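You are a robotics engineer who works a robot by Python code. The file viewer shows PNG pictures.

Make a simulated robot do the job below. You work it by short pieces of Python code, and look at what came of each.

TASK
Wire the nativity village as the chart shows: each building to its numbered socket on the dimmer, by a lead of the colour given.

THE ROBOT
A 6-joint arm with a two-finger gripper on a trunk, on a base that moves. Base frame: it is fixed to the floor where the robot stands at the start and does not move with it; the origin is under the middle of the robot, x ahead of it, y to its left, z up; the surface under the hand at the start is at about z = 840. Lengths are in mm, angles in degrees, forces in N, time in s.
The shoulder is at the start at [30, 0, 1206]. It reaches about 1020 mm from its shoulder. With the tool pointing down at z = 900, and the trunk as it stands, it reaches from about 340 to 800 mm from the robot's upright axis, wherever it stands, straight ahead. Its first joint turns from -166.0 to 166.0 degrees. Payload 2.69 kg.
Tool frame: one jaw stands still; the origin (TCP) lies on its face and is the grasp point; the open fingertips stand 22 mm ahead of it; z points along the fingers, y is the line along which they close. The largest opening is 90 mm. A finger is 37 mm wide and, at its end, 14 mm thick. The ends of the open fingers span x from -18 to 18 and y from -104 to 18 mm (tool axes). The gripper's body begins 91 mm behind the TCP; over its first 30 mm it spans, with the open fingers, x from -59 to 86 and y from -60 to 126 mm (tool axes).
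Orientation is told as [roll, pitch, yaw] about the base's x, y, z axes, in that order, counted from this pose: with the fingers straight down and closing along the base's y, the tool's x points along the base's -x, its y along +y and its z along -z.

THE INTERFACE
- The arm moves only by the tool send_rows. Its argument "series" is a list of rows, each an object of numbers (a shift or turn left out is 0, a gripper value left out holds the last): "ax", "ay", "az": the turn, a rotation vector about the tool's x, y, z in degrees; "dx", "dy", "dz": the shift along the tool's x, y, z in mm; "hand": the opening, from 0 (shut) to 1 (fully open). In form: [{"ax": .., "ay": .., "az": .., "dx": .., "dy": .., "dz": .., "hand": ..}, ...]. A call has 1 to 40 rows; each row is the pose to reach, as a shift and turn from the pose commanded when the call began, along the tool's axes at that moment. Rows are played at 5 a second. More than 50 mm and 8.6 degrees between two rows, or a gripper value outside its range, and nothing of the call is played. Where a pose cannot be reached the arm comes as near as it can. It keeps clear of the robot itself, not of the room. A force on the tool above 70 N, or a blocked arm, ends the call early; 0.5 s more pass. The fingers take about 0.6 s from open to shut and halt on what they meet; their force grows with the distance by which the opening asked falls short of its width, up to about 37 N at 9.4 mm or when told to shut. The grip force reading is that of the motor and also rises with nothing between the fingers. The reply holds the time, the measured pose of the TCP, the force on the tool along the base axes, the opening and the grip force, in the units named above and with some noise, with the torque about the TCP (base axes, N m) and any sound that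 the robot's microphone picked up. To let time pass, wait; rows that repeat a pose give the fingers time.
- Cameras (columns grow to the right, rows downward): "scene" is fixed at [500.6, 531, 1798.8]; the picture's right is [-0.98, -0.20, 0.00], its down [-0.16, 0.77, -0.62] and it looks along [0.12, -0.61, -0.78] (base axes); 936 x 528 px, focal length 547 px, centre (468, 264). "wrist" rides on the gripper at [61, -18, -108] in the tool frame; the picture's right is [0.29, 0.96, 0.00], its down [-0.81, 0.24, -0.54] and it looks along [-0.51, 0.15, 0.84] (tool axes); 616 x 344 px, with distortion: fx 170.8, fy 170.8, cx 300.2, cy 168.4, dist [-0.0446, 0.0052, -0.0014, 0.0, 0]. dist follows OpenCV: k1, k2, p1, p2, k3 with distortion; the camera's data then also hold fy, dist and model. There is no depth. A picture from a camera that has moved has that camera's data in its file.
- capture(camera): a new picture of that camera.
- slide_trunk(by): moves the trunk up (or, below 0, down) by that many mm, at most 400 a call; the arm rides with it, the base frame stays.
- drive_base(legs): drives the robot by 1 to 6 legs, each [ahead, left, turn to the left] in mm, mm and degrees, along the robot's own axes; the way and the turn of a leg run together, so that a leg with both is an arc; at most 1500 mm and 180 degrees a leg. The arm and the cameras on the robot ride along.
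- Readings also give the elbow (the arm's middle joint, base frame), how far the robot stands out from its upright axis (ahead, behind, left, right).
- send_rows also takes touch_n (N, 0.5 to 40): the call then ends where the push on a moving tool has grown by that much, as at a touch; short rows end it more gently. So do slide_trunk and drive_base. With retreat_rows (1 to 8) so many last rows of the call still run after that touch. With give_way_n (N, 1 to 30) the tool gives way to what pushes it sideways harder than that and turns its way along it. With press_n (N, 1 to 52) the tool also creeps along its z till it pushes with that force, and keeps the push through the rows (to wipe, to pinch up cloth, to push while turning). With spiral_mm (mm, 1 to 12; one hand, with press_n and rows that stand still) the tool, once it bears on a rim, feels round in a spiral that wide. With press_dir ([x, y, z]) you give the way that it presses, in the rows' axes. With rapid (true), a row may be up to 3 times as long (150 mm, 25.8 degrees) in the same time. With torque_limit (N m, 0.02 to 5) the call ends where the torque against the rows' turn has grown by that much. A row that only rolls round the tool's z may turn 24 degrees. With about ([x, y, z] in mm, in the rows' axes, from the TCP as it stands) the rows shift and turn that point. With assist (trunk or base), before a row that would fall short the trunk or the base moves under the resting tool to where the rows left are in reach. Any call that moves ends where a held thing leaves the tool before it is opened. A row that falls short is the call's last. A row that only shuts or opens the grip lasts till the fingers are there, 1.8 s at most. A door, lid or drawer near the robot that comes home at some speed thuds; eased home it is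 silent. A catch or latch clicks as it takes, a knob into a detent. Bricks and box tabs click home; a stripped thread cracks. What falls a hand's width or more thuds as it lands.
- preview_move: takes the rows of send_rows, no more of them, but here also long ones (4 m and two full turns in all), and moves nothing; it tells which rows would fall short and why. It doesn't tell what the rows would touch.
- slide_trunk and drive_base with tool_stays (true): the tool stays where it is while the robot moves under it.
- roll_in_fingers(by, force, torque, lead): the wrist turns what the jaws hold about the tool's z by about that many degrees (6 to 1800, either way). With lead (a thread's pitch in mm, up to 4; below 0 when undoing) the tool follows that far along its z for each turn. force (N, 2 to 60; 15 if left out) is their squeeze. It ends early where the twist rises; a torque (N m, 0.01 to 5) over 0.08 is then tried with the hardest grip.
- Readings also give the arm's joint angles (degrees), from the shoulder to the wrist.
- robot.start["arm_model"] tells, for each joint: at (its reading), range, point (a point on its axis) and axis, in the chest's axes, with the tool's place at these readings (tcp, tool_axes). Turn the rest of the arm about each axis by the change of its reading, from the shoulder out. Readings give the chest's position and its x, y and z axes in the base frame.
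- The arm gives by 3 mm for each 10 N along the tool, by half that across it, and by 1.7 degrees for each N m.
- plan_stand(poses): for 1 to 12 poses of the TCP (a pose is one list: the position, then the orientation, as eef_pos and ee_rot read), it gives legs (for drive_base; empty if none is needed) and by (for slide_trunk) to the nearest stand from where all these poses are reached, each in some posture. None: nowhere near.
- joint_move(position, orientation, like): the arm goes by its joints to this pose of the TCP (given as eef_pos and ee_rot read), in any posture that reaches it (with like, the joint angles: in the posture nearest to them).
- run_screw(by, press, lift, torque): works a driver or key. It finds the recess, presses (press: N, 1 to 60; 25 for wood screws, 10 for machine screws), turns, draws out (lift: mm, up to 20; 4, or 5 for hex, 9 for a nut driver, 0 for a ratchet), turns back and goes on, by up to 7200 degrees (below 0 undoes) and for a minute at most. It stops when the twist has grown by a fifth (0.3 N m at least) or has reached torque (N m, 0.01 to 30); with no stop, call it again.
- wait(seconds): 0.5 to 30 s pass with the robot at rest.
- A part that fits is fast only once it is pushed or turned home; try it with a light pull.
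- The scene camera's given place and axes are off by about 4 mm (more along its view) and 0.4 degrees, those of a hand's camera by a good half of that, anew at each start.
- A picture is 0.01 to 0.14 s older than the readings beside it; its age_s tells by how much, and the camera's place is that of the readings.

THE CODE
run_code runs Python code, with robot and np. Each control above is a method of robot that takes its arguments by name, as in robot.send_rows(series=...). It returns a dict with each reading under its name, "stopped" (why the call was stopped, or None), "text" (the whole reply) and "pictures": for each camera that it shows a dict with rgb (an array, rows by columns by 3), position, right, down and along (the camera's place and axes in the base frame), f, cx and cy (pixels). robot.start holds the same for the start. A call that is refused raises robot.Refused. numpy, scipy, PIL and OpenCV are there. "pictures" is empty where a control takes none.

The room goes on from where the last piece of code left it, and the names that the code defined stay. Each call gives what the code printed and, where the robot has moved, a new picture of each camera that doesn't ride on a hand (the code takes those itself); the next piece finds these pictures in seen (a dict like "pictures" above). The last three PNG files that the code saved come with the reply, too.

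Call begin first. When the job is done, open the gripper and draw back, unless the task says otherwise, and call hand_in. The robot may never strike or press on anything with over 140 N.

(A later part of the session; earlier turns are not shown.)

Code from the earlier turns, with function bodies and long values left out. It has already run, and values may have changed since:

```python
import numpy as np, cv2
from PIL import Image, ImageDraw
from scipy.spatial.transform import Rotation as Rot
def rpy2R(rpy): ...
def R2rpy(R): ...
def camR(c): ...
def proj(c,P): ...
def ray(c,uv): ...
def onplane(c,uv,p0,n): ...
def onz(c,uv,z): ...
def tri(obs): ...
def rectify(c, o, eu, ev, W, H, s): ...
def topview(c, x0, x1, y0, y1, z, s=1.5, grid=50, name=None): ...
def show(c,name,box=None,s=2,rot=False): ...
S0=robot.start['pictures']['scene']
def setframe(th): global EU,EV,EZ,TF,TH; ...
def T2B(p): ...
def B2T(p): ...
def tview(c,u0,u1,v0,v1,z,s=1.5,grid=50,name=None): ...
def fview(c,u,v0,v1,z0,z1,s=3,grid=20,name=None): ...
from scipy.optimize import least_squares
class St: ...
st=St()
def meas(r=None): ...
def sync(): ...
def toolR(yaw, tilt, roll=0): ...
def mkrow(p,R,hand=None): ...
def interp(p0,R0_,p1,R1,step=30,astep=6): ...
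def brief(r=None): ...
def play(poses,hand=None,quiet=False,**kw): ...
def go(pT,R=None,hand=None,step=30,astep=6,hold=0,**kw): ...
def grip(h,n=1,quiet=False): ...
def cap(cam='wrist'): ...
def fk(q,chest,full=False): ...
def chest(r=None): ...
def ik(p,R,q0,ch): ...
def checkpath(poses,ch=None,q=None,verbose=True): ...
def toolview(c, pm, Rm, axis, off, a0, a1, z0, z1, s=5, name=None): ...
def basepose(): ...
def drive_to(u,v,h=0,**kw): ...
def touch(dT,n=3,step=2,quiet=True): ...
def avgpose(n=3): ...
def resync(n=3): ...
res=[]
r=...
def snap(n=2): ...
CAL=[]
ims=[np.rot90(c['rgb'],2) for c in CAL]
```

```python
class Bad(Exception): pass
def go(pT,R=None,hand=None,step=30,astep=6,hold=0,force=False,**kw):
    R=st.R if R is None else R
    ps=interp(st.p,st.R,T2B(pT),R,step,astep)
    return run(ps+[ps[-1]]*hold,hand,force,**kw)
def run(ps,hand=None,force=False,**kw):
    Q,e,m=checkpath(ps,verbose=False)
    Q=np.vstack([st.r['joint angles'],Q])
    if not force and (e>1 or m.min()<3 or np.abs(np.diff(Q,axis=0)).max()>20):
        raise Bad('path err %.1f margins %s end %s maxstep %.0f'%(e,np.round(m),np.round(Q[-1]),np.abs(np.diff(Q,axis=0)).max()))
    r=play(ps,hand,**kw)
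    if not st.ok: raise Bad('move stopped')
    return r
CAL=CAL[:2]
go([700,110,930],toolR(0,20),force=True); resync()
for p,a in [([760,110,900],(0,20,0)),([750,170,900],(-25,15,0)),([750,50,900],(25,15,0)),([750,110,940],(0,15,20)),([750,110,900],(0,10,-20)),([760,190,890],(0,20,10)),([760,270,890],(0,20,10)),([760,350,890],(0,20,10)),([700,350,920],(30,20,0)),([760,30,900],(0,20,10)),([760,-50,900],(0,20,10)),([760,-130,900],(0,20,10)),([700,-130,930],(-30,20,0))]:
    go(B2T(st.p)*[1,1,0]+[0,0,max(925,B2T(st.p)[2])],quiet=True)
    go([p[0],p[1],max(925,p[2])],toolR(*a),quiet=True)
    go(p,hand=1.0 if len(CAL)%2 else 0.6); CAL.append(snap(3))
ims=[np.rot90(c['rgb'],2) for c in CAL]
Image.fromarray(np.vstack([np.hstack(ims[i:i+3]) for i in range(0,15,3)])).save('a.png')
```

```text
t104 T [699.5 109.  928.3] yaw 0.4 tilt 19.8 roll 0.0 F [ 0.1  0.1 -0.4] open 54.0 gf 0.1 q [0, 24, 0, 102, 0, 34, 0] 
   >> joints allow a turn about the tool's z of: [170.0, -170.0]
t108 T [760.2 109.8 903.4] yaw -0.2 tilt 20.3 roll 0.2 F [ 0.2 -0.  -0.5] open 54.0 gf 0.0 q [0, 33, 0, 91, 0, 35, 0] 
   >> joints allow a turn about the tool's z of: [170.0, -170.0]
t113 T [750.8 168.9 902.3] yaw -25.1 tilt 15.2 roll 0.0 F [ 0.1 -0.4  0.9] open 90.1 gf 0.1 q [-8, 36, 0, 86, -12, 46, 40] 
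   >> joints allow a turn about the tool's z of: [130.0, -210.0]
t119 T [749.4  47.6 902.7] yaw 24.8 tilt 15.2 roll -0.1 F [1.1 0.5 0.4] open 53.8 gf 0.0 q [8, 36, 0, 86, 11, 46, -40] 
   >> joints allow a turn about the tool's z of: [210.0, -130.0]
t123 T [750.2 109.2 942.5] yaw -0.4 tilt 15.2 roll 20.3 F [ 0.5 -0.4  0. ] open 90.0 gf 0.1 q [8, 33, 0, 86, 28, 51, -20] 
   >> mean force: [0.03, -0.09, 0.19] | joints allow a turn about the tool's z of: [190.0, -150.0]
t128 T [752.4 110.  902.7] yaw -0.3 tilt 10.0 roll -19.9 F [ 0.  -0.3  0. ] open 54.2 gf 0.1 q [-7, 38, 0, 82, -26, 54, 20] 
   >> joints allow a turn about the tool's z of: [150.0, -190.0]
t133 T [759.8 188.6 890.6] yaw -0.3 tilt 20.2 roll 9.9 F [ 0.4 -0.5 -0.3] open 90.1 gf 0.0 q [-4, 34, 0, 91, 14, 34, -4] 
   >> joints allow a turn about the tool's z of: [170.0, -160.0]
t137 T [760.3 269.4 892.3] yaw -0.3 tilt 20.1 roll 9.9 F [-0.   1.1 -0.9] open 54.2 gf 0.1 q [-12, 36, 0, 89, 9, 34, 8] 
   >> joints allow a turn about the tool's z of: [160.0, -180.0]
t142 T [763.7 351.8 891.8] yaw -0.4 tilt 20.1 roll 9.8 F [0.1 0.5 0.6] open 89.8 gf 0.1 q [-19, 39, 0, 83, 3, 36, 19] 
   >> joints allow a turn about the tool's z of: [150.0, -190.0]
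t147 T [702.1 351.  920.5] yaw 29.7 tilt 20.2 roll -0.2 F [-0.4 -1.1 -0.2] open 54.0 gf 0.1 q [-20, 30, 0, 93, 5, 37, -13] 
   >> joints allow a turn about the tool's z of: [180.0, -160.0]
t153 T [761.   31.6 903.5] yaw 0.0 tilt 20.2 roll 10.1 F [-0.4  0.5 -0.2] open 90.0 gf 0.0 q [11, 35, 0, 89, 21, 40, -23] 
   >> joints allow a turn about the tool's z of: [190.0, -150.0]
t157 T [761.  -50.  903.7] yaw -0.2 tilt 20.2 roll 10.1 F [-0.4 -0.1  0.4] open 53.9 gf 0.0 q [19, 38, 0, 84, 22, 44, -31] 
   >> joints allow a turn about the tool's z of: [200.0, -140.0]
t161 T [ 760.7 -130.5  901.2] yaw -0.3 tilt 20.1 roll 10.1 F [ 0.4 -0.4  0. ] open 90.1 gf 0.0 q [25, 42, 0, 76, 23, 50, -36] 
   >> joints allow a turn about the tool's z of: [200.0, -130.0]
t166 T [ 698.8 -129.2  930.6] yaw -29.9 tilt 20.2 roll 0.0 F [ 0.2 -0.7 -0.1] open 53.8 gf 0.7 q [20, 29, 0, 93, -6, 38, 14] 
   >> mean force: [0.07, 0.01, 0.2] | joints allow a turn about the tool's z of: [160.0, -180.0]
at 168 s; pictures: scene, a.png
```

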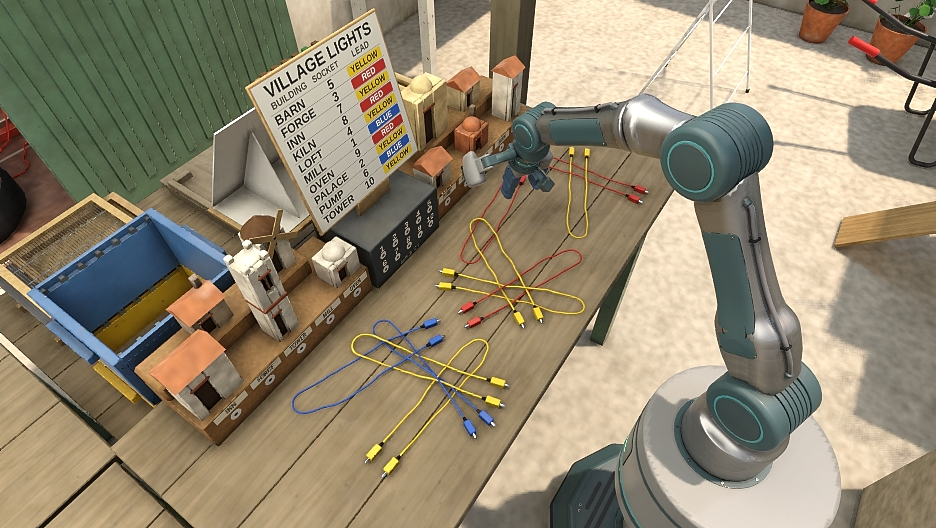

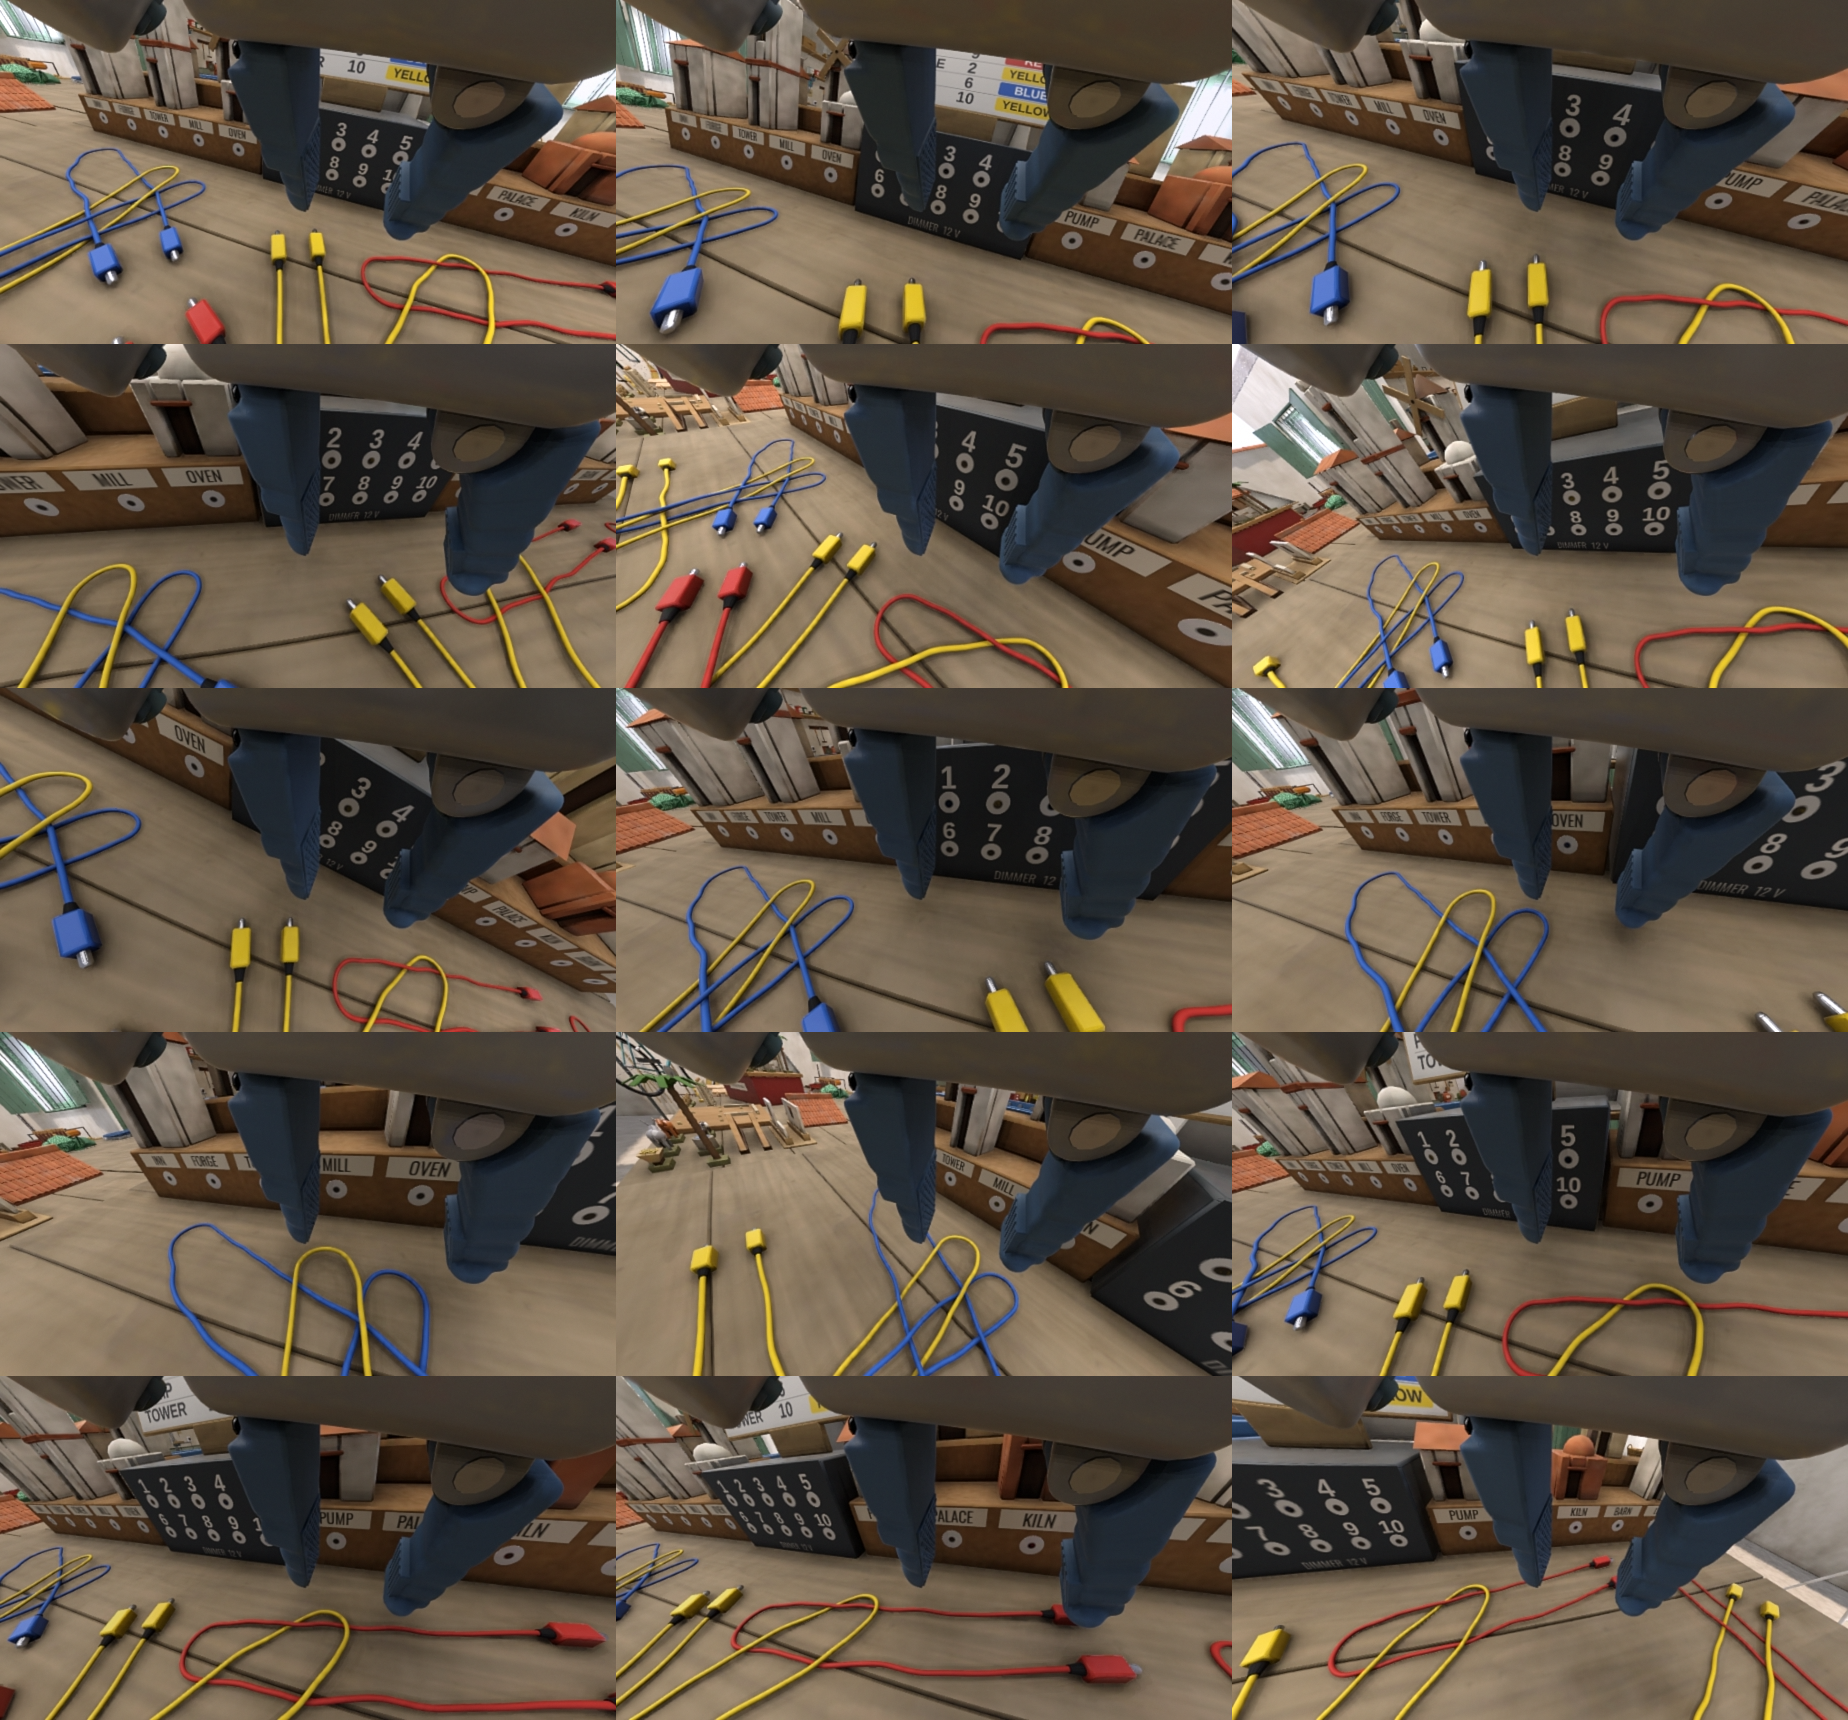

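```python
src4=r'''
HE0_t=np.array([61.,-17.7,-108.1]); HE0_R=np.array([[0.2895,0.9572,-0.001],[-0.8085,0.244,-0.536],[-0.5125,0.1557,0.8445]])
u_,s_,vt_=np.linalg.svd(HE0_R); HE0_R=u_@vt_
def setcam(c,he=None):
    he=HE if he is None else he
    M=Rot.from_rotvec(he[3:6],degrees=True).as_matrix()@HE0_R@c['tR'].T
    c=dict(c); c['position']=c['tp']+c['tR']@(HE0_t+he[:3]); c['right'],c['down'],c['along']=M
    return c
def ringtpl(s,ro=10,ri=3.3,H=13):
    g=(np.arange(int(2*H*s)+1)/s-H); X,Y=np.meshgrid(g,g); r=np.hypot(X,Y)
    return cv2.GaussianBlur(((r<ro)&(r>ri)).astype(np.float32),(0,0),s*0.7)
def findsock(c,PT,W=22,s=4,ro=10):
    PT=np.array(PT,float)
    uv=proj(c,T2B(PT))
    if not(12<uv[0]<604 and 10<uv[1]<334): return None
    im=rectify(c,T2B(PT+[0,W,W]),-EV,-EZ,2*W+0.3,2*W+0.3,s)
    g=im.min(2).astype(np.float32)
    t=ringtpl(s,ro,H=ro+2); m=cv2.matchTemplate(g,t,cv2.TM_CCOEFF_NORMED)
    j,i=np.unravel_index(m.argmax(),m.shape)
    if min(i,j)<1 or j>=m.shape[0]-1 or i>=m.shape[1]-1: return None
    di=0.5*(m[j,i-1]-m[j,i+1])/(m[j,i-1]-2*m[j,i]+m[j,i+1]); dj=0.5*(m[j-1,i]-m[j+1,i])/(m[j-1,i]-2*m[j,i]+m[j+1,i])
    h=(t.shape[0]-1)/2
    P=PT+[0,W-(i+di+h)/s,W-(j+dj+h)/s]
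    return P,proj(c,T2B(P)),m[j,i],im
'''
open('vis.py','w').write(src4); exec(src4)
HE=np.zeros(6)
SK={}
for i in range(5):
    SK[i+1]=np.array([812,185-40*i,921.]); SK[i+6]=np.array([812,185-40*i,875.])
for n,v in zip(['INN','FORGE','TOWER','MILL','OVEN'],[585,505,425,345,265]): SK[n]=np.array([820,v,872.])
for n,v in zip(['PUMP','PALACE','KILN','BARN','LOFT'],[-55,-135,-215,-295,-375]): SK[n]=np.array([824,v,872.])
def detect(C,thr=0.8,W=22):
    obs=[]
    for k,c in enumerate(C):
        c=setcam(c)
        for n,P in SK.items():
            d=B2T(c['position'])-P
            if d[0]/np.linalg.norm(d)>-0.4: continue
            r=findsock(c,P,W=W,ro=RO[isinstance(n,str)])
            if r and r[2]>thr: obs.append((k,n,r[1],r[2],r[0]))
    return obs
RO={False:9.5,True:10.5}
obs=detect(CAL,0.75)
print(len(obs))
for n in SK: print(n,[(k,np.round(P[1:],1).tolist(),round(float(sc),2)) for k,m,uv,sc,P in obs if m==n][:6])
```

```text
121
1 [(7, [186.6, 923.9], 0.95), (11, [185.3, 924.4], 0.97), (12, [185.7, 923.8], 0.96)]
6 [(1, [186.1, 878.0], 0.97), (7, [186.4, 877.8], 0.96), (10, [185.9, 879.3], 0.95), (11, [185.2, 878.6], 0.97), (12, [185.7, 877.9], 0.96)]
2 [(3, [146.4, 924.7], 0.96), (7, [146.7, 924.2], 0.96), (11, [145.1, 924.7], 0.96), (12, [145.3, 924.1], 0.96), (13, [144.8, 922.7], 0.96)]
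7 [(3, [146.0, 878.9], 0.94), (7, [146.5, 878.2], 0.96), (9, [150.3, 881.5], 0.95), (11, [145.0, 879.0], 0.97), (12, [145.1, 878.3], 0.96), (13, [144.7, 877.0], 0.94)]
3 [(0, [105.3, 924.7], 0.97), (1, [106.2, 924.3], 0.96), (2, [106.4, 924.9], 0.96), (3, [106.9, 925.0], 0.96), (5, [105.7, 925.1], 0.97), (6, [106.2, 924.8], 0.96)]
8 [(0, [105.0, 879.0], 0.96), (1, [106.0, 878.5], 0.97), (2, [106.2, 879.1], 0.96), (3, [106.5, 879.3], 0.96), (5, [105.6, 879.1], 0.96), (6, [106.1, 879.2], 0.94)]
4 [(0, [65.6, 924.9], 0.97), (1, [66.5, 924.4], 0.97), (2, [66.8, 925.2], 0.96), (3, [67.7, 925.2], 0.96), (4, [65.2, 925.1], 0.97), (5, [65.9, 925.5], 0.97)]
9 [(0, [65.3, 879.2], 0.96), (1, [66.4, 878.7], 0.96), (2, [66.6, 879.5], 0.96), (3, [67.2, 879.5], 0.96), (4, [64.9, 879.0], 0.97), (5, [65.8, 879.6], 0.96)]
5 [(0, [25.8, 925.1], 0.87), (4, [25.3, 925.4], 0.96), (5, [26.3, 925.9], 0.96), (11, [25.8, 925.5], 0.95), (13, [24.3, 923.8], 0.97), (14, [27.0, 923.7], 0.97)]
10 [(3, [28.0, 879.9], 0.96), (4, [25.0, 879.5], 0.96), (5, [26.1, 880.0], 0.96), (11, [25.6, 880.1], 0.96), (13, [24.2, 878.2], 0.96), (14, [27.1, 877.6], 0.96)]
INN [(0, [583.0, 876.3], 0.91), (9, [584.6, 877.4], 0.94)]
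FORGE [(0, [502.6, 876.8], 0.93), (1, [506.2, 876.6], 0.93), (8, [507.9, 877.0], 0.93), (9, [504.5, 878.2], 0.96)]
TOWER [(0, [422.6, 877.2], 0.95), (1, [425.2, 877.0], 0.94), (2, [425.8, 877.1], 0.93), (3, [424.2, 877.6], 0.95), (7, [426.2, 876.5], 0.94), (8, [426.5, 877.5], 0.95)]
MILL [(0, [342.6, 877.9], 0.95), (1, [344.7, 877.5], 0.96), (2, [344.9, 877.8], 0.94), (3, [344.1, 878.3], 0.96), (5, [345.3, 877.5], 0.92), (7, [345.6, 877.1], 0.95)]
OVEN [(0, [263.2, 878.4], 0.96), (1, [264.6, 877.9], 0.96), (2, [264.6, 878.6], 0.95), (3, [264.8, 878.9], 0.96), (5, [264.4, 878.4], 0.94), (6, [263.7, 879.2], 0.97)]
PUMP [(1, [-53.5, 877.9], 0.96), (2, [-53.1, 878.7], 0.96), (4, [-55.0, 878.4], 0.92), (11, [-53.5, 879.0], 0.95), (12, [-53.6, 878.6], 0.95), (14, [-52.3, 876.3], 0.95)]
PALACE [(0, [-134.2, 878.9], 0.95), (1, [-132.9, 878.3], 0.95), (2, [-131.9, 879.4], 0.96), (4, [-134.2, 878.8], 0.89), (6, [-133.2, 878.6], 0.95), (13, [-133.9, 878.0], 0.95)]
KILN [(0, [-213.5, 879.5], 0.95), (12, [-211.5, 880.4], 0.96), (13, [-213.3, 879.0], 0.95), (14, [-212.1, 877.3], 0.95)]
BARN [(14, [-291.0, 877.9], 0.95)]
LOFT []
at 168 s; pictures: none, as the robot has not moved
```

```python
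names=list(SK)
def bundle(C,obs,fixhe=False):
    n=len(C)
    def unpack(x): return x[:6],x[6:6+60].reshape(20,3),x[66:].reshape(n,6)
    def f(x):
        he,P,dp=unpack(x); r=[]
        cs=[]
        for k,c in enumerate(C):
            c=dict(c); c['tp']=c['tp']+dp[k,:3]; c['tR']=Rot.from_rotvec(dp[k,3:],degrees=True).as_matrix()@c['tR']; cs.append(setcam(c,he))
        for k in range(n):
            o=[(names.index(m),uv) for kk,m,uv,sc,_ in obs if kk==k]
            if o: r+=list(((proj(cs[k],T2B(P[[a for a,b in o]]))-np.array([b for a,b in o]))/0.2).ravel())
        r+=list((dp/[.3,.3,.3,.08,.08,.08]).ravel()); r+=list(he/[2.5,2.5,2.5,.3,.3,.3])
        r+=list(((P-np.array([SK[m] for m in names]))/20).ravel())
        for g in (['INN','FORGE','TOWER','MILL','OVEN'],['PUMP','PALACE','KILN','BARN','LOFT'],[1,2,3,4,5],[6,7,8,9,10]):
            A=P[[names.index(m) for m in g]]; r+=list((np.diff(A,2,axis=0)/0.1).ravel())
        return np.array(r)
    x0=np.r_[HE,np.array([SK[m] for m in names]).ravel(),np.zeros(6*n)]
    s=least_squares(f,x0,loss='soft_l1',f_scale=2)
    cov=np.linalg.inv(s.jac.T@s.jac)
    return unpack(s.x),s,np.sqrt(np.diag(cov))
(he,P,dp),s,sd=bundle(CAL,obs)
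print(np.round(he,2),np.round(sd[:6],2),'rms px',np.sqrt(np.mean(s.fun[:2*len(obs)]**2))*.2)
for m,p,e in zip(names,P,sd[6:66].reshape(20,3)): print(m,np.round(p,1),np.round(e,1))
print(np.round(dp.std(0),2))
```

```text
[-0.15 -0.68  0.42  0.3  -0.01 -0.19] [0.46 0.38 0.46 0.09 0.06 0.05] rms px 0.06365344980150549
1 [813.2 185.6 924.7] [0.5 0.4 0.5]
6 [813.3 185.6 878.7] [0.4 0.4 0.5]
2 [813.5 145.6 924.7] [0.4 0.4 0.5]
7 [813.5 145.6 878.7] [0.4 0.4 0.5]
3 [813.7 105.6 924.8] [0.4 0.4 0.5]
8 [813.8 105.6 878.7] [0.4 0.4 0.5]
4 [813.9  65.6 924.8] [0.4 0.4 0.5]
9 [814.   65.6 878.7] [0.4 0.4 0.5]
5 [814.2  25.6 924.8] [0.4 0.4 0.5]
10 [814.2  25.5 878.7] [0.4 0.4 0.5]
INN [820.3 584.6 878.5] [0.9 1.1 0.7]
FORGE [820.9 504.9 878.5] [0.8 0.9 0.6]
TOWER [821.5 425.2 878.4] [0.7 0.6 0.6]
MILL [822.2 345.5 878.3] [0.6 0.5 0.5]
OVEN [822.9 265.7 878.3] [0.5 0.4 0.5]
PUMP [824.9 -54.4 878.1] [0.5 0.4 0.5]
PALACE [ 825.3 -134.1  878.2] [0.5 0.5 0.5]
KILN [ 825.6 -213.9  878.3] [0.7 0.5 0.6]
BARN [ 826.  -293.7  878.3] [0.9 0.7 0.7]
LOFT [ 826.4 -373.5  878.4] [1.1 0.9 0.8]
[0.54 0.33 0.26 0.05 0.03 0.06]
at 168 s; pictures: none, as the robot has not moved
```

```python
HE=he.copy()
PB={m:T2B(p) for m,p in zip(names,P)}
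setframe(np.radians(-22.72))
SK={m:B2T(p) for m,p in PB.items()}
for m in SK: print(m,np.round(SK[m],1),end='; ')
ims=[]
for k in (1,2,6,4):
    c=setcam(CAL[k]); print(k,np.round(B2T(c['position'])))
    ims.append(np.array(tview(c,670,740,75,145,853,6,grid=10)))
Image.fromarray(np.hstack(ims)).save('a.png')
a=Image.fromarray(np.rot90(CAL[1]['rgb'],2)).crop((20,254,110,344)).resize((540,540),Image.BICUBIC)
b=Image.fromarray(np.rot90(CAL[6]['rgb'],2)).crop((30,200,120,290)).resize((540,540),Image.BICUBIC)
c_=Image.fromarray(np.rot90(CAL[12]['rgb'],2)).crop((526,210,616,300)).resize((540,540),Image.BICUBIC)
Image.fromarray(np.hstack([a,b,c_])).save('b.png')
```

```text
1 [814.3 180.6 924.7]; 6 [814.4 180.7 878.7]; 2 [814.3 140.6 924.7]; 7 [814.4 140.6 878.7]; 3 [814.3 100.6 924.8]; 8 [814.4 100.6 878.7]; 4 [814.3  60.6 924.8]; 9 [814.4  60.6 878.7]; 5 [814.3  20.6 924.8]; 10 [814.4  20.6 878.7]; INN [823.8 579.6 878.5]; FORGE [824.  499.9 878.5]; TOWER [824.1 420.2 878.4]; MILL [824.3 340.5 878.3]; OVEN [824.5 260.7 878.3]; PUMP [824.6 -59.4 878.1]; PALACE [ 824.4 -139.2  878.2]; KILN [ 824.3 -219.   878.3]; BARN [ 824.2 -298.8  878.3]; LOFT [ 824.1 -378.6  878.4]; 1 [622.  86. 962.]
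2 [667.  87. 983.]
6 [674. 121. 999.]
4 [678. -10. 991.]
at 168 s; pictures: a.png, b.png
```

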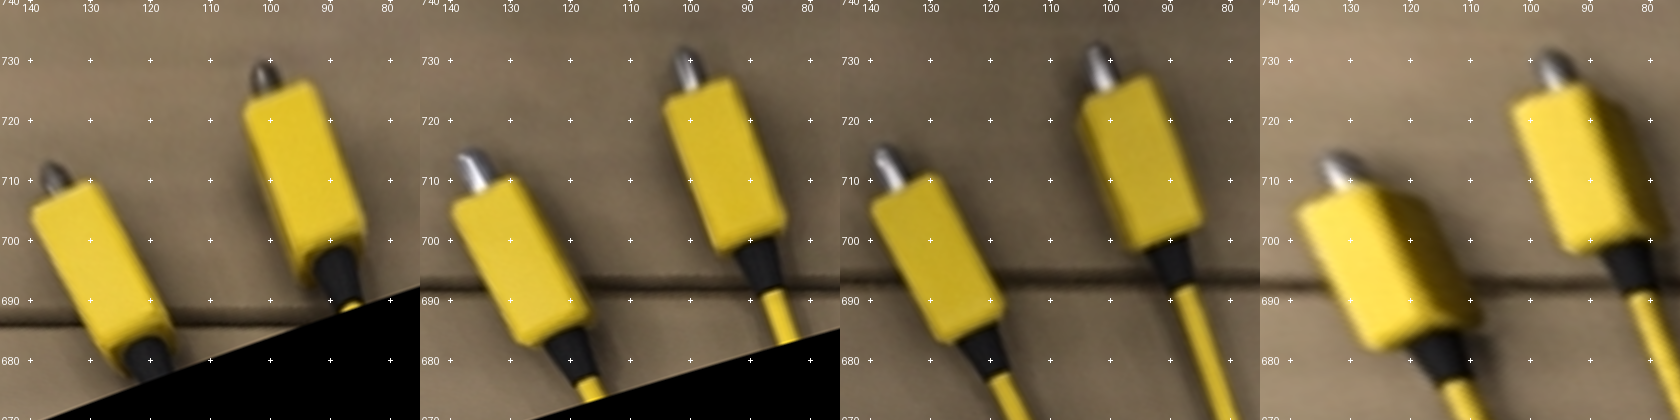

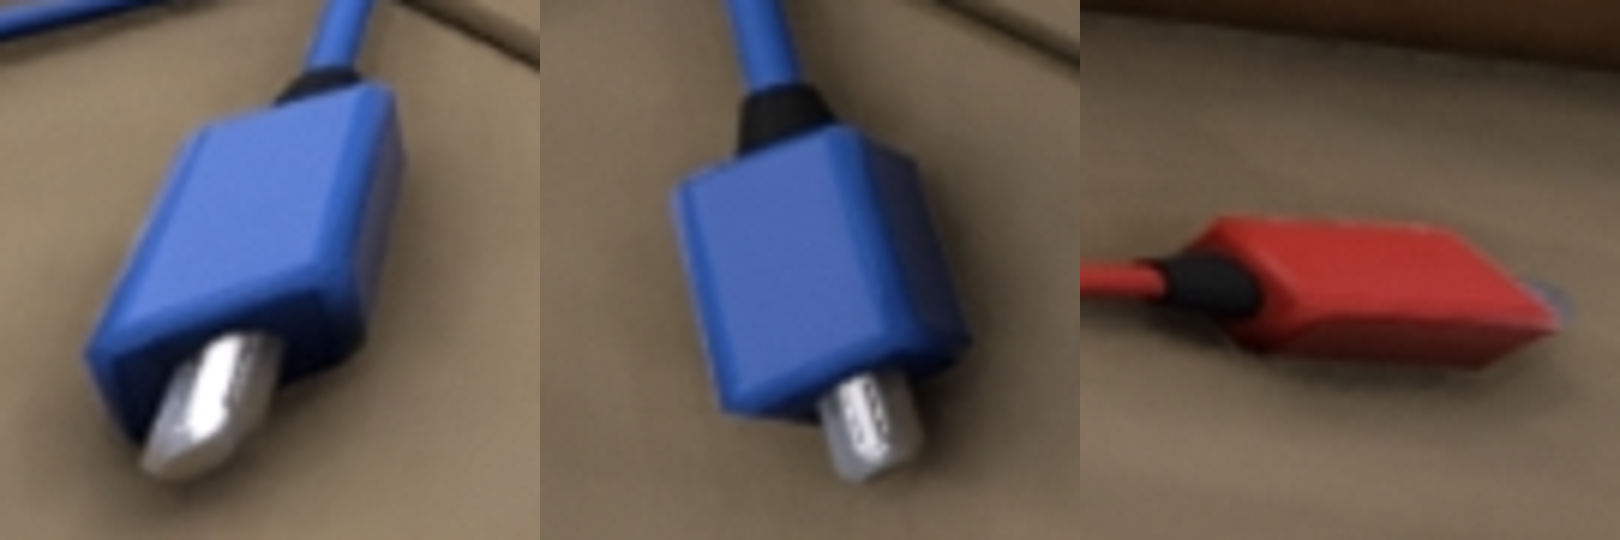

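```python
src5=r'''
DIM=np.array([26.,13.5,13.5]); CH=1.2; PIN=10.5
def colmask(rgb,col):
    a=rgb.astype(np.float32)+4; r,g,b=a[...,0],a[...,1],a[...,2]; s=r+g+b
    if col=='Y': return np.clip(((np.minimum(r,g*1.2)-b)/s-0.17)/0.16,0,1)*np.clip((g/r-0.62)/0.1,0,1)
    if col=='R': return np.clip(((r-g)/s-0.12)/0.26,0,1)
    if col=='B': return np.clip(((b-r)/s+0.06)/0.3,0,1)
def boxv(dim,ch=None):
    ch=CH if ch is None else ch
    V=[]
    for sx in(-1,1):
        for sy in(-1,1):
            for sz in(-1,1):
                for k in range(3):
                    d=np.array(dim)/2-ch; d[k]+=ch; V.append(d*[sx,sy,sz])
    return np.array(V)
def cyl(xs,rs,n=10):
    a=np.arange(n)*2*np.pi/n
    return np.vstack([np.c_[np.full(n,x),r*np.cos(a),r*np.sin(a)] for x,r in zip(xs,rs)])
def hull(uv):
    i=cv2.convexHull(uv.astype(np.float32),returnPoints=False).ravel(); return uv[i]
def sdist(H,X):
    E=np.roll(H,-1,0)-H; L=np.linalg.norm(E,axis=1); k=L>1e-6; E=E[k]/L[k,None]; H=H[k]
    N=np.c_[E[:,1],-E[:,0]]; N*=np.sign(((H-H.mean(0))*N).sum(1))[:,None]
    return (X@N.T-(H*N).sum(1)).max(1)
def sg(d,w=0.45): return 1/(1+np.exp(np.clip(d/w,-30,30)))
def plugparts(dim=None):
    dim=DIM if dim is None else dim; h=dim[0]/2
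    return boxv(dim),cyl([h,h+PIN-2,h+PIN],[2.75,2.75,1.5]),cyl([-h,-h-8],[4.2,2.6]),cyl([-h-8,-h-22],[2,2])
def renderplug(c,p,R,X,dim=None):
    dim=DIM if dim is None else dim
    B,Pn,Bt,Cb=plugparts(dim); cam=R.T@(c['position']-p)
    f=lambda V: sg(sdist(hull(proj(c,p+V@R.T)),X))
    m=f(B)
    if cam[0]>dim[0]/2: m=m*(1-f(Pn))
    if cam[0]<-dim[0]/2: m=m*(1-f(Bt))
    return m
def roi(c,p,R,pad=5,occ=None):
    B,Pn,Bt,Cb=plugparts(); H=hull(proj(c,p+B@R.T))
    lo=np.maximum(np.floor(H.min(0)-pad),0).astype(int); hi=np.minimum(np.ceil(H.max(0)+pad),[c['rgb'].shape[1]-1,c['rgb'].shape[0]-1]).astype(int)
    if (hi<=lo).any(): return np.zeros((0,2))
    X=np.stack(np.meshgrid(np.arange(lo[0],hi[0]+1),np.arange(lo[1],hi[1]+1)),-1).reshape(-1,2).astype(float)
    k=(sdist(H,X)<pad)&(sdist(hull(proj(c,p+Cb@R.T)),X)>1.5)
    if occ is not None: k&=~occ[X[:,1].astype(int),X[:,0].astype(int)]
    return X[k]
def drawplug(c,p,R,s=6,W=40,rot=True):
    uv=proj(c,p); o=np.round(uv).astype(int)-W
    im=Image.fromarray(c['rgb']).crop((o[0],o[1],o[0]+2*W,o[1]+2*W)).resize((2*W*s,2*W*s),Image.BICUBIC); d=ImageDraw.Draw(im)
    for V in plugparts()[:3]:
        H=(hull(proj(c,p+V@R.T))-o+0.5)*s; d.line([tuple(x) for x in np.vstack([H,H[:1]])],fill=(0,255,0))
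    return np.array(im.rotate(180) if rot else im)
def plugR(yaw,pitch=0,roll=0): return TF@Rot.from_euler('ZYX',[yaw,-pitch,roll],degrees=True).as_matrix()
ZT=839.6
def fitplug(cs,col,x0,sig=(10,10,1,30,3,5),dim=None,fitdim=False,occs=None,pads=(8,4,3)):
    # x = u,v,z,yaw,pitch,roll
    x0=np.array(x0,float); x=np.r_[x0,DIM] if fitdim else x0.copy()
    Ms=[colmask(c['rgb'],col) for c in cs]
    for pad in pads:
        Xs=[roi(c,T2B(x[:3]),plugR(*x[3:6]),pad,None if occs is None else occs[i]) for i,c in enumerate(cs)]
        def f(x):
            r=[renderplug(c,T2B(x[:3]),plugR(*x[3:6]),X,x[6:] if fitdim else None)-M[X[:,1].astype(int),X[:,0].astype(int)] for c,M,X in zip(cs,Ms,Xs) if len(X)]
            return np.concatenate(r+[(x[:6]-x0)/np.array(sig)*0.5])
        s=least_squares(f,x,loss='soft_l1',f_scale=0.4,diff_step=None,x_scale=1.0,max_nfev=40); x=s.x
    return x,float(np.sqrt(np.mean(s.fun**2)))
'''
open('plug.py','w').write(src5); exec(src5)
C=[setcam(c) for c in CAL]
cs=[C[k] for k in (0,1,2,3,4,5,6,11,12)]
for x0 in ([712,94,846.5,17,0,0],[696,128,846.5,26,0,0]):
    x,e=fitplug(cs,'Y',x0,sig=(10,10,10,30,10,10),fitdim=True); print(np.round(x,2),e)
cs2=[C[k] for k in (0,1,2,4,5,6,11)]
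xb,e=fitplug(cs2,'B',[667,221,846.5,-122,0,0],sig=(10,10,10,30,10,10),fitdim=True); print(np.round(xb,2),e)
Image.fromarray(np.vstack([np.hstack([drawplug(c,T2B(x[:3]),plugR(*x[3:6]),4) for c in cs[:5]]),np.hstack([drawplug(c,T2B(xb[:3]),plugR(*xb[3:6]),4) for c in cs2[:5]])])).save('a.png')
```

```text
[713.34  94.   847.01  20.13   3.11  -4.12  27.23  14.24   9.73] 0.15641154665751364
[696.91 128.75 846.73  27.1    1.96  -1.04  27.12  13.88  10.04] 0.20167097913438797
[ 667.27  223.11  847.09 -121.65   -2.26    2.52   26.98   12.14   11.87] 0.1750994666219064
at 168 s; pictures: a.png
```

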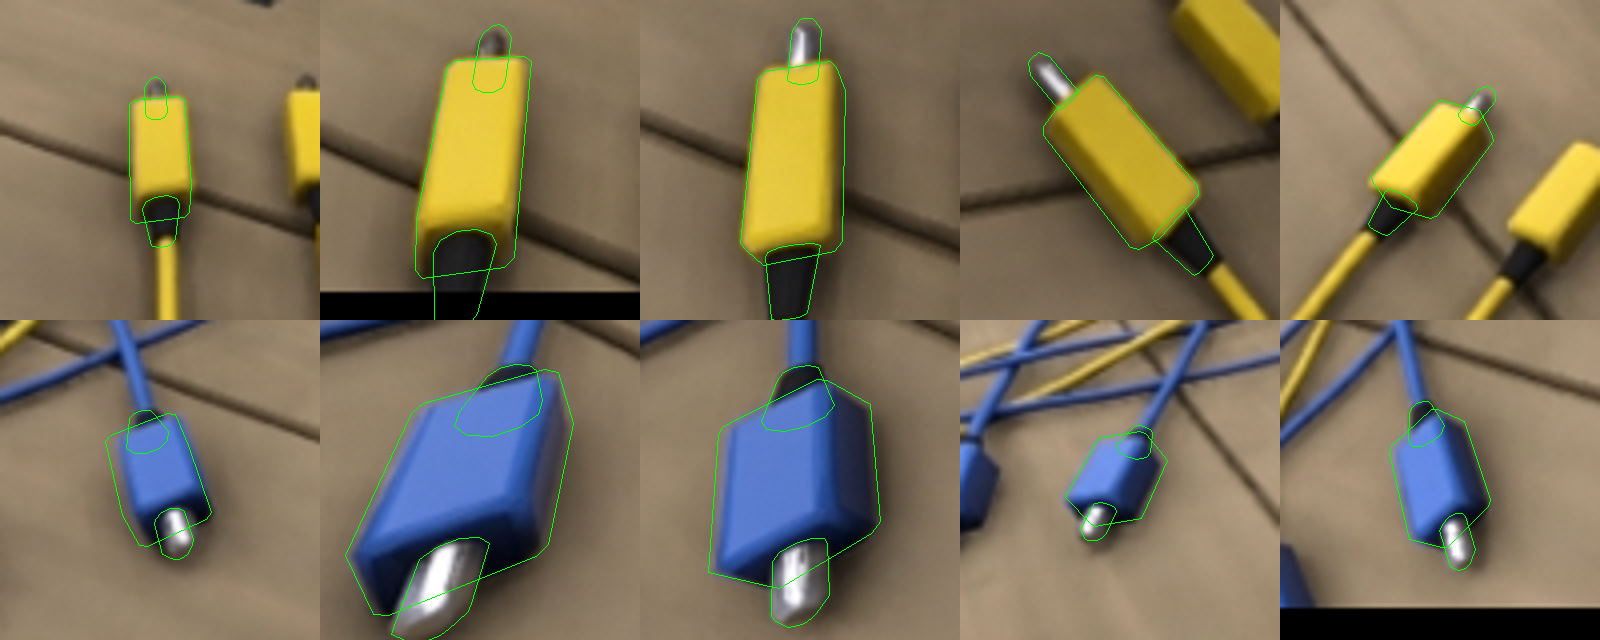

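```python
DIM=np.array([26.5,12.5,12.3])
# refine the scene camera on the sockets
def fitscene(c):
    ob=[]
    for n,Pp in SK.items():
        uv=proj(c,T2B(Pp))
        im=rectify(c,T2B(Pp+[0,25,30]),-EV,-EZ,50.3,60.3,4); g=im.min(2).astype(np.float32)
        t=ringtpl(4,10,H=12); m=cv2.matchTemplate(g,t,cv2.TM_CCOEFF_NORMED); j,i=np.unravel_index(m.argmax(),m.shape); h=(t.shape[0]-1)/2
        Q=Pp+[0,25-(i+h)/4,30-(j+h)/4]; ob.append((T2B(Pp),proj(c,T2B(Q))))
        print(n,np.round(Q-Pp,1)[1:],round(float(m.max()),2),end=' | ')
    return ob
ob=fitscene(S0)
# plug centres as further points
pl=[('Y',[712,94,846.5,20,0,0]),('Y',[696,128,846.5,27,0,0]),('B',[667,223,846.5,-122,0,0])]
def adj(c,x):
    c=dict(c); M=Rot.from_rotvec(x[3:],degrees=True).as_matrix()@camR(S0); c['position']=np.array(S0['position'])+x[:3]; c['right'],c['down'],c['along']=M; return c
s=least_squares(lambda x: np.r_[np.concatenate([(proj(adj(S0,x),P_)-uv)/0.4 for P_,uv in ob]),x/[4,4,4,.4,.4,.4]],np.zeros(6),loss='soft_l1')
SX=s.x; print('\n',np.round(SX,2),np.round(s.fun[:40]*.4,1))
def scene(c=None): return adj(c or robot.capture(camera='scene')['pictures']['scene'],SX)
S=scene(S0)
a=fview(C[9],824.3,220,660,835,1000,2.5); b=fview(C[14],824.3,-430,10,835,1000,2.5)
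Image.fromarray(np.vstack([a,b])).save('a.png')
tview(S,790,1000,-440,660,914,1.6,name='b.png',grid=20)
```

```text
1 [ -0.5 -11. ] 0.88 | 6 [ -0.8 -11.8] 0.93 | 2 [ -1.  -11.2] 0.89 | 7 [ -1.2 -12. ] 0.92 | 3 [ -1.8 -11.2] 0.91 | 8 [ -2.  -12.5] 0.9 | 4 [ -2.2 -11.2] 0.94 | 9 [ -2.2 -12.5] 0.91 | 5 [ -2.8 -11.5] 0.91 | 10 [ -3. -13.] 0.89 | INN [ 6.2 -9.2] 0.8 | FORGE [  4.8 -10. ] 0.81 | TOWER [  3.5 -10.5] 0.8 | MILL [  2. -11.] 0.81 | OVEN [  0.5 -11.5] 0.8 | PUMP [ -4.2 -13. ] 0.79 | PALACE [ -5.2 -13.2] 0.8 | KILN [ -6.8 -13.2] 0.79 | BARN [ -7.8 -13.2] 0.81 | LOFT [ -9.  -13.5] 0.78 | 
 [ 2.43 -6.33 -5.47 -0.25  0.09 -0.  ] [-0.1 -0.  -0.1  0.1 -0.  -0.1 -0.1  0.1 -0.   0.  -0.1  0.   0.   0.
  0.  -0.1  0.  -0.  -0.  -0.1  0.3 -0.1  0.1 -0.   0.  -0.  -0.1  0.
 -0.2  0.1 -0.  -0.1  0.  -0.1  0.   0.   0.1  0.1  0.1  0.1]
at 168 s; pictures: a.png, b.png
```

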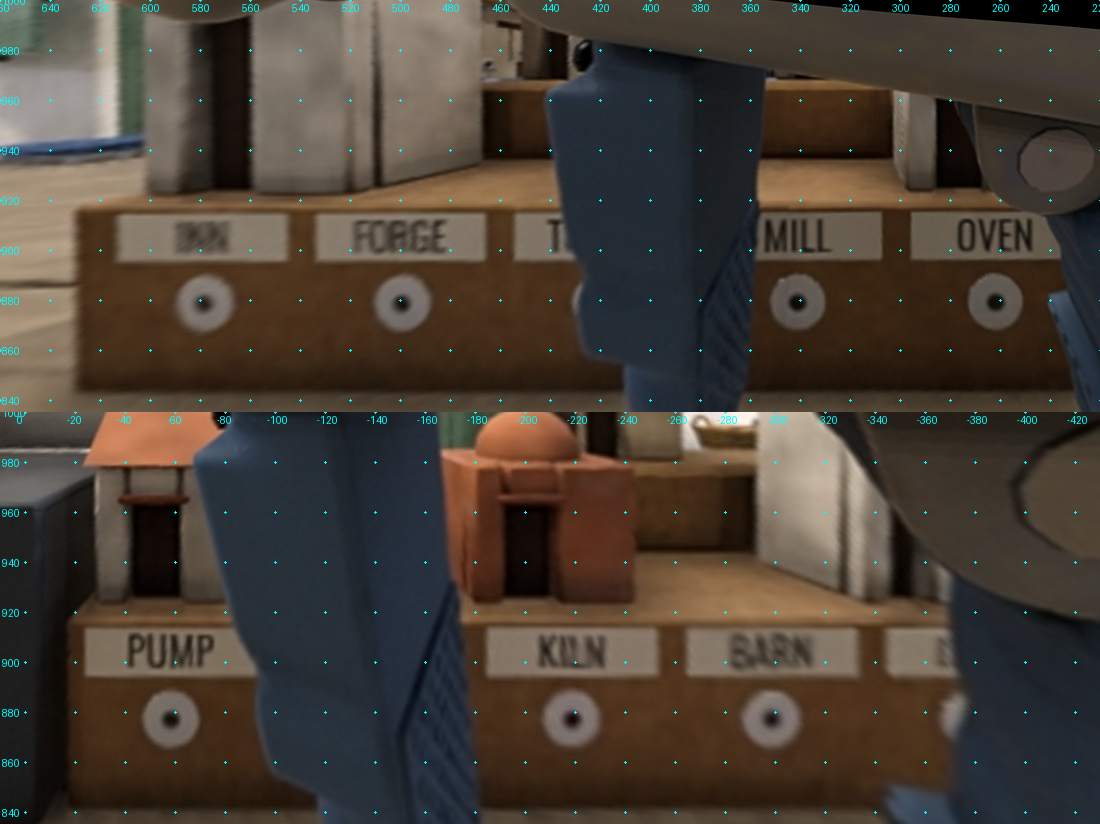

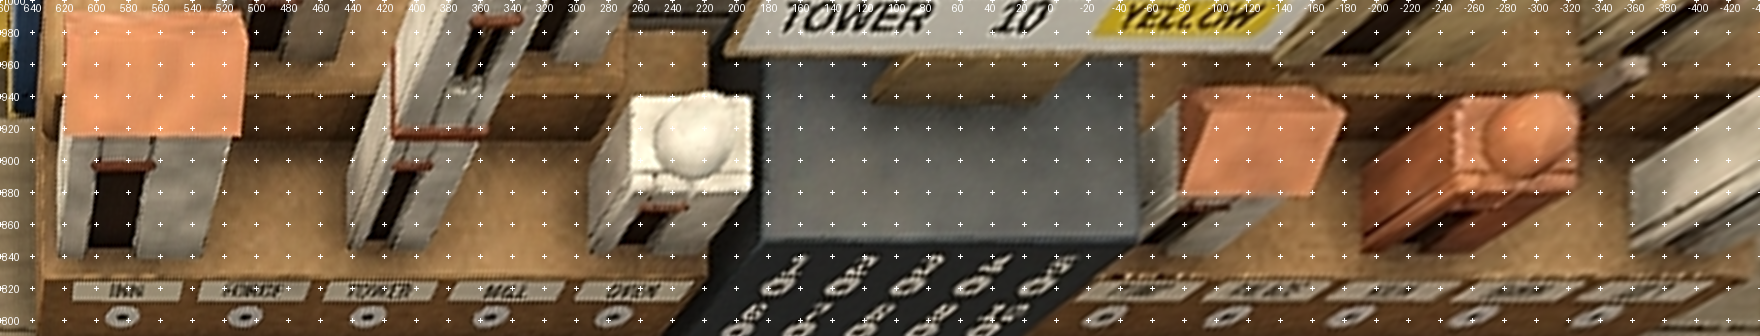

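```python
resync()
go([630,-110,900],toolR(0,0,0),hand=0.13,quiet=True)
probe=[]
for tilt,roll,h in [(0,0,.13),(0,15,.13),(0,25,.13),(0,35,.13),(0,45,.13),(15,35,.13),(30,35,.13),(0,22,.25),(0,35,.25)]:
    go([630,-110,885],toolR(0,tilt,roll),hand=h,quiet=True); p0,_=avgpose(1)
    r=touch([0,0,-32],3,1.0)
    go(B2T(st.p)+[0,0,-1.0],quiet=True)
    p,R=avgpose(3); F=st.r.get('mean force',st.r['force'])
    print(tilt,roll,h,'z',round(p[2],1),'corr',round(p[2]+0.0,1),F,st.r['torque'],st.r['opening'],np.round(R[2],3))
    probe.append((p,R,st.r['opening'],F))
    go(B2T(st.p)+[0,0,22],quiet=True); resync(2)
```

```text
0 0 0.13 z 862.4 corr 862.4 [-1.2, 0.38, 0.99] [-0.02, -0.01, 0.01] 11.7 [ 0.     0.003 -1.   ]
0 15 0.13 z 860.7 corr 860.7 [-1.1, 0.27, 1.42] [0.0, 0.04, -0.04] 11.7 [ 0.002  0.255 -0.967]
0 25 0.13 z 861.1 corr 861.1 [-0.42, -1.43, 3.28] [-0.08, 0.07, 0.02] 11.3 [-0.002  0.426 -0.905]
0 35 0.13 z 865.6 corr 865.6 [-0.8, 0.51, 1.97] [-0.05, 0.06, -0.05] 11.2 [-0.     0.568 -0.823]
0 45 0.13 z 867.3 corr 867.3 [-1.02, 0.93, 3.15] [-0.04, 0.0, -0.02] 11.0 [ 0.007  0.71  -0.705]
15 35 0.13 z 868.2 corr 868.2 [0.17, -0.64, 3.95] [-0.05, 0.09, -0.04] 10.8 [-0.214  0.571 -0.792]
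30 35 0.13 z 869.9 corr 869.9 [-0.76, 1.06, 3.68] [-0.05, 0.06, -0.06] 10.8 [-0.416  0.568 -0.71 ]
0 22 0.25 z 866.5 corr 866.5 [-1.57, 1.1, 3.48] [-0.06, 0.03, -0.05] 22.0 [ 0.003  0.373 -0.928]
0 35 0.25 z 873.2 corr 873.2 [0.26, -1.62, 3.89] [-0.11, 0.06, 0.06] 22.5 [-0.     0.568 -0.823]
at 263 s; pictures: scene
```

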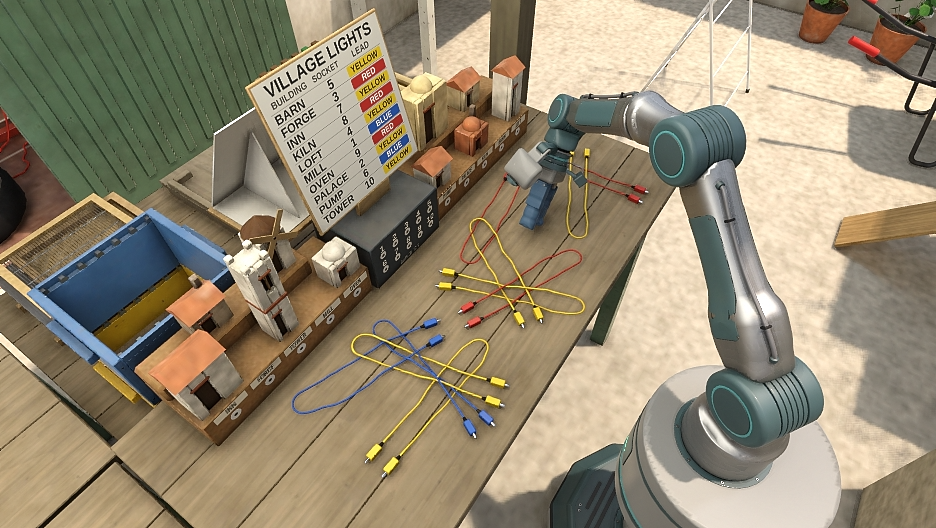

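```python
ZT=840.2
go([630,-110,915],toolR(0,0,0),hand=1.0,quiet=True)
V=[]
for p in [(760,-20,915),(620,70,915),(760,320,915),(690,320,915),(610,320,915)]:
    go(p,toolR(0,0,0),quiet=True); V.append(setcam(snap(1)))
a=tview(V[0],660,780,-110,70,843,4,grid=0); b=tview(V[1],490,640,-30,150,843,4,grid=0)
c1=tview(V[2],660,780,230,410,843,4,grid=0); c2=tview(V[3],590,665,230,410,843,4,grid=0); c3=tview(V[4],515,590,230,410,843,4,grid=0)
Image.fromarray(np.hstack([np.vstack([c1,c2,c3]),np.vstack([a,b])])).save('a.png')
```

```text
at 275 s; pictures: scene, a.png
```

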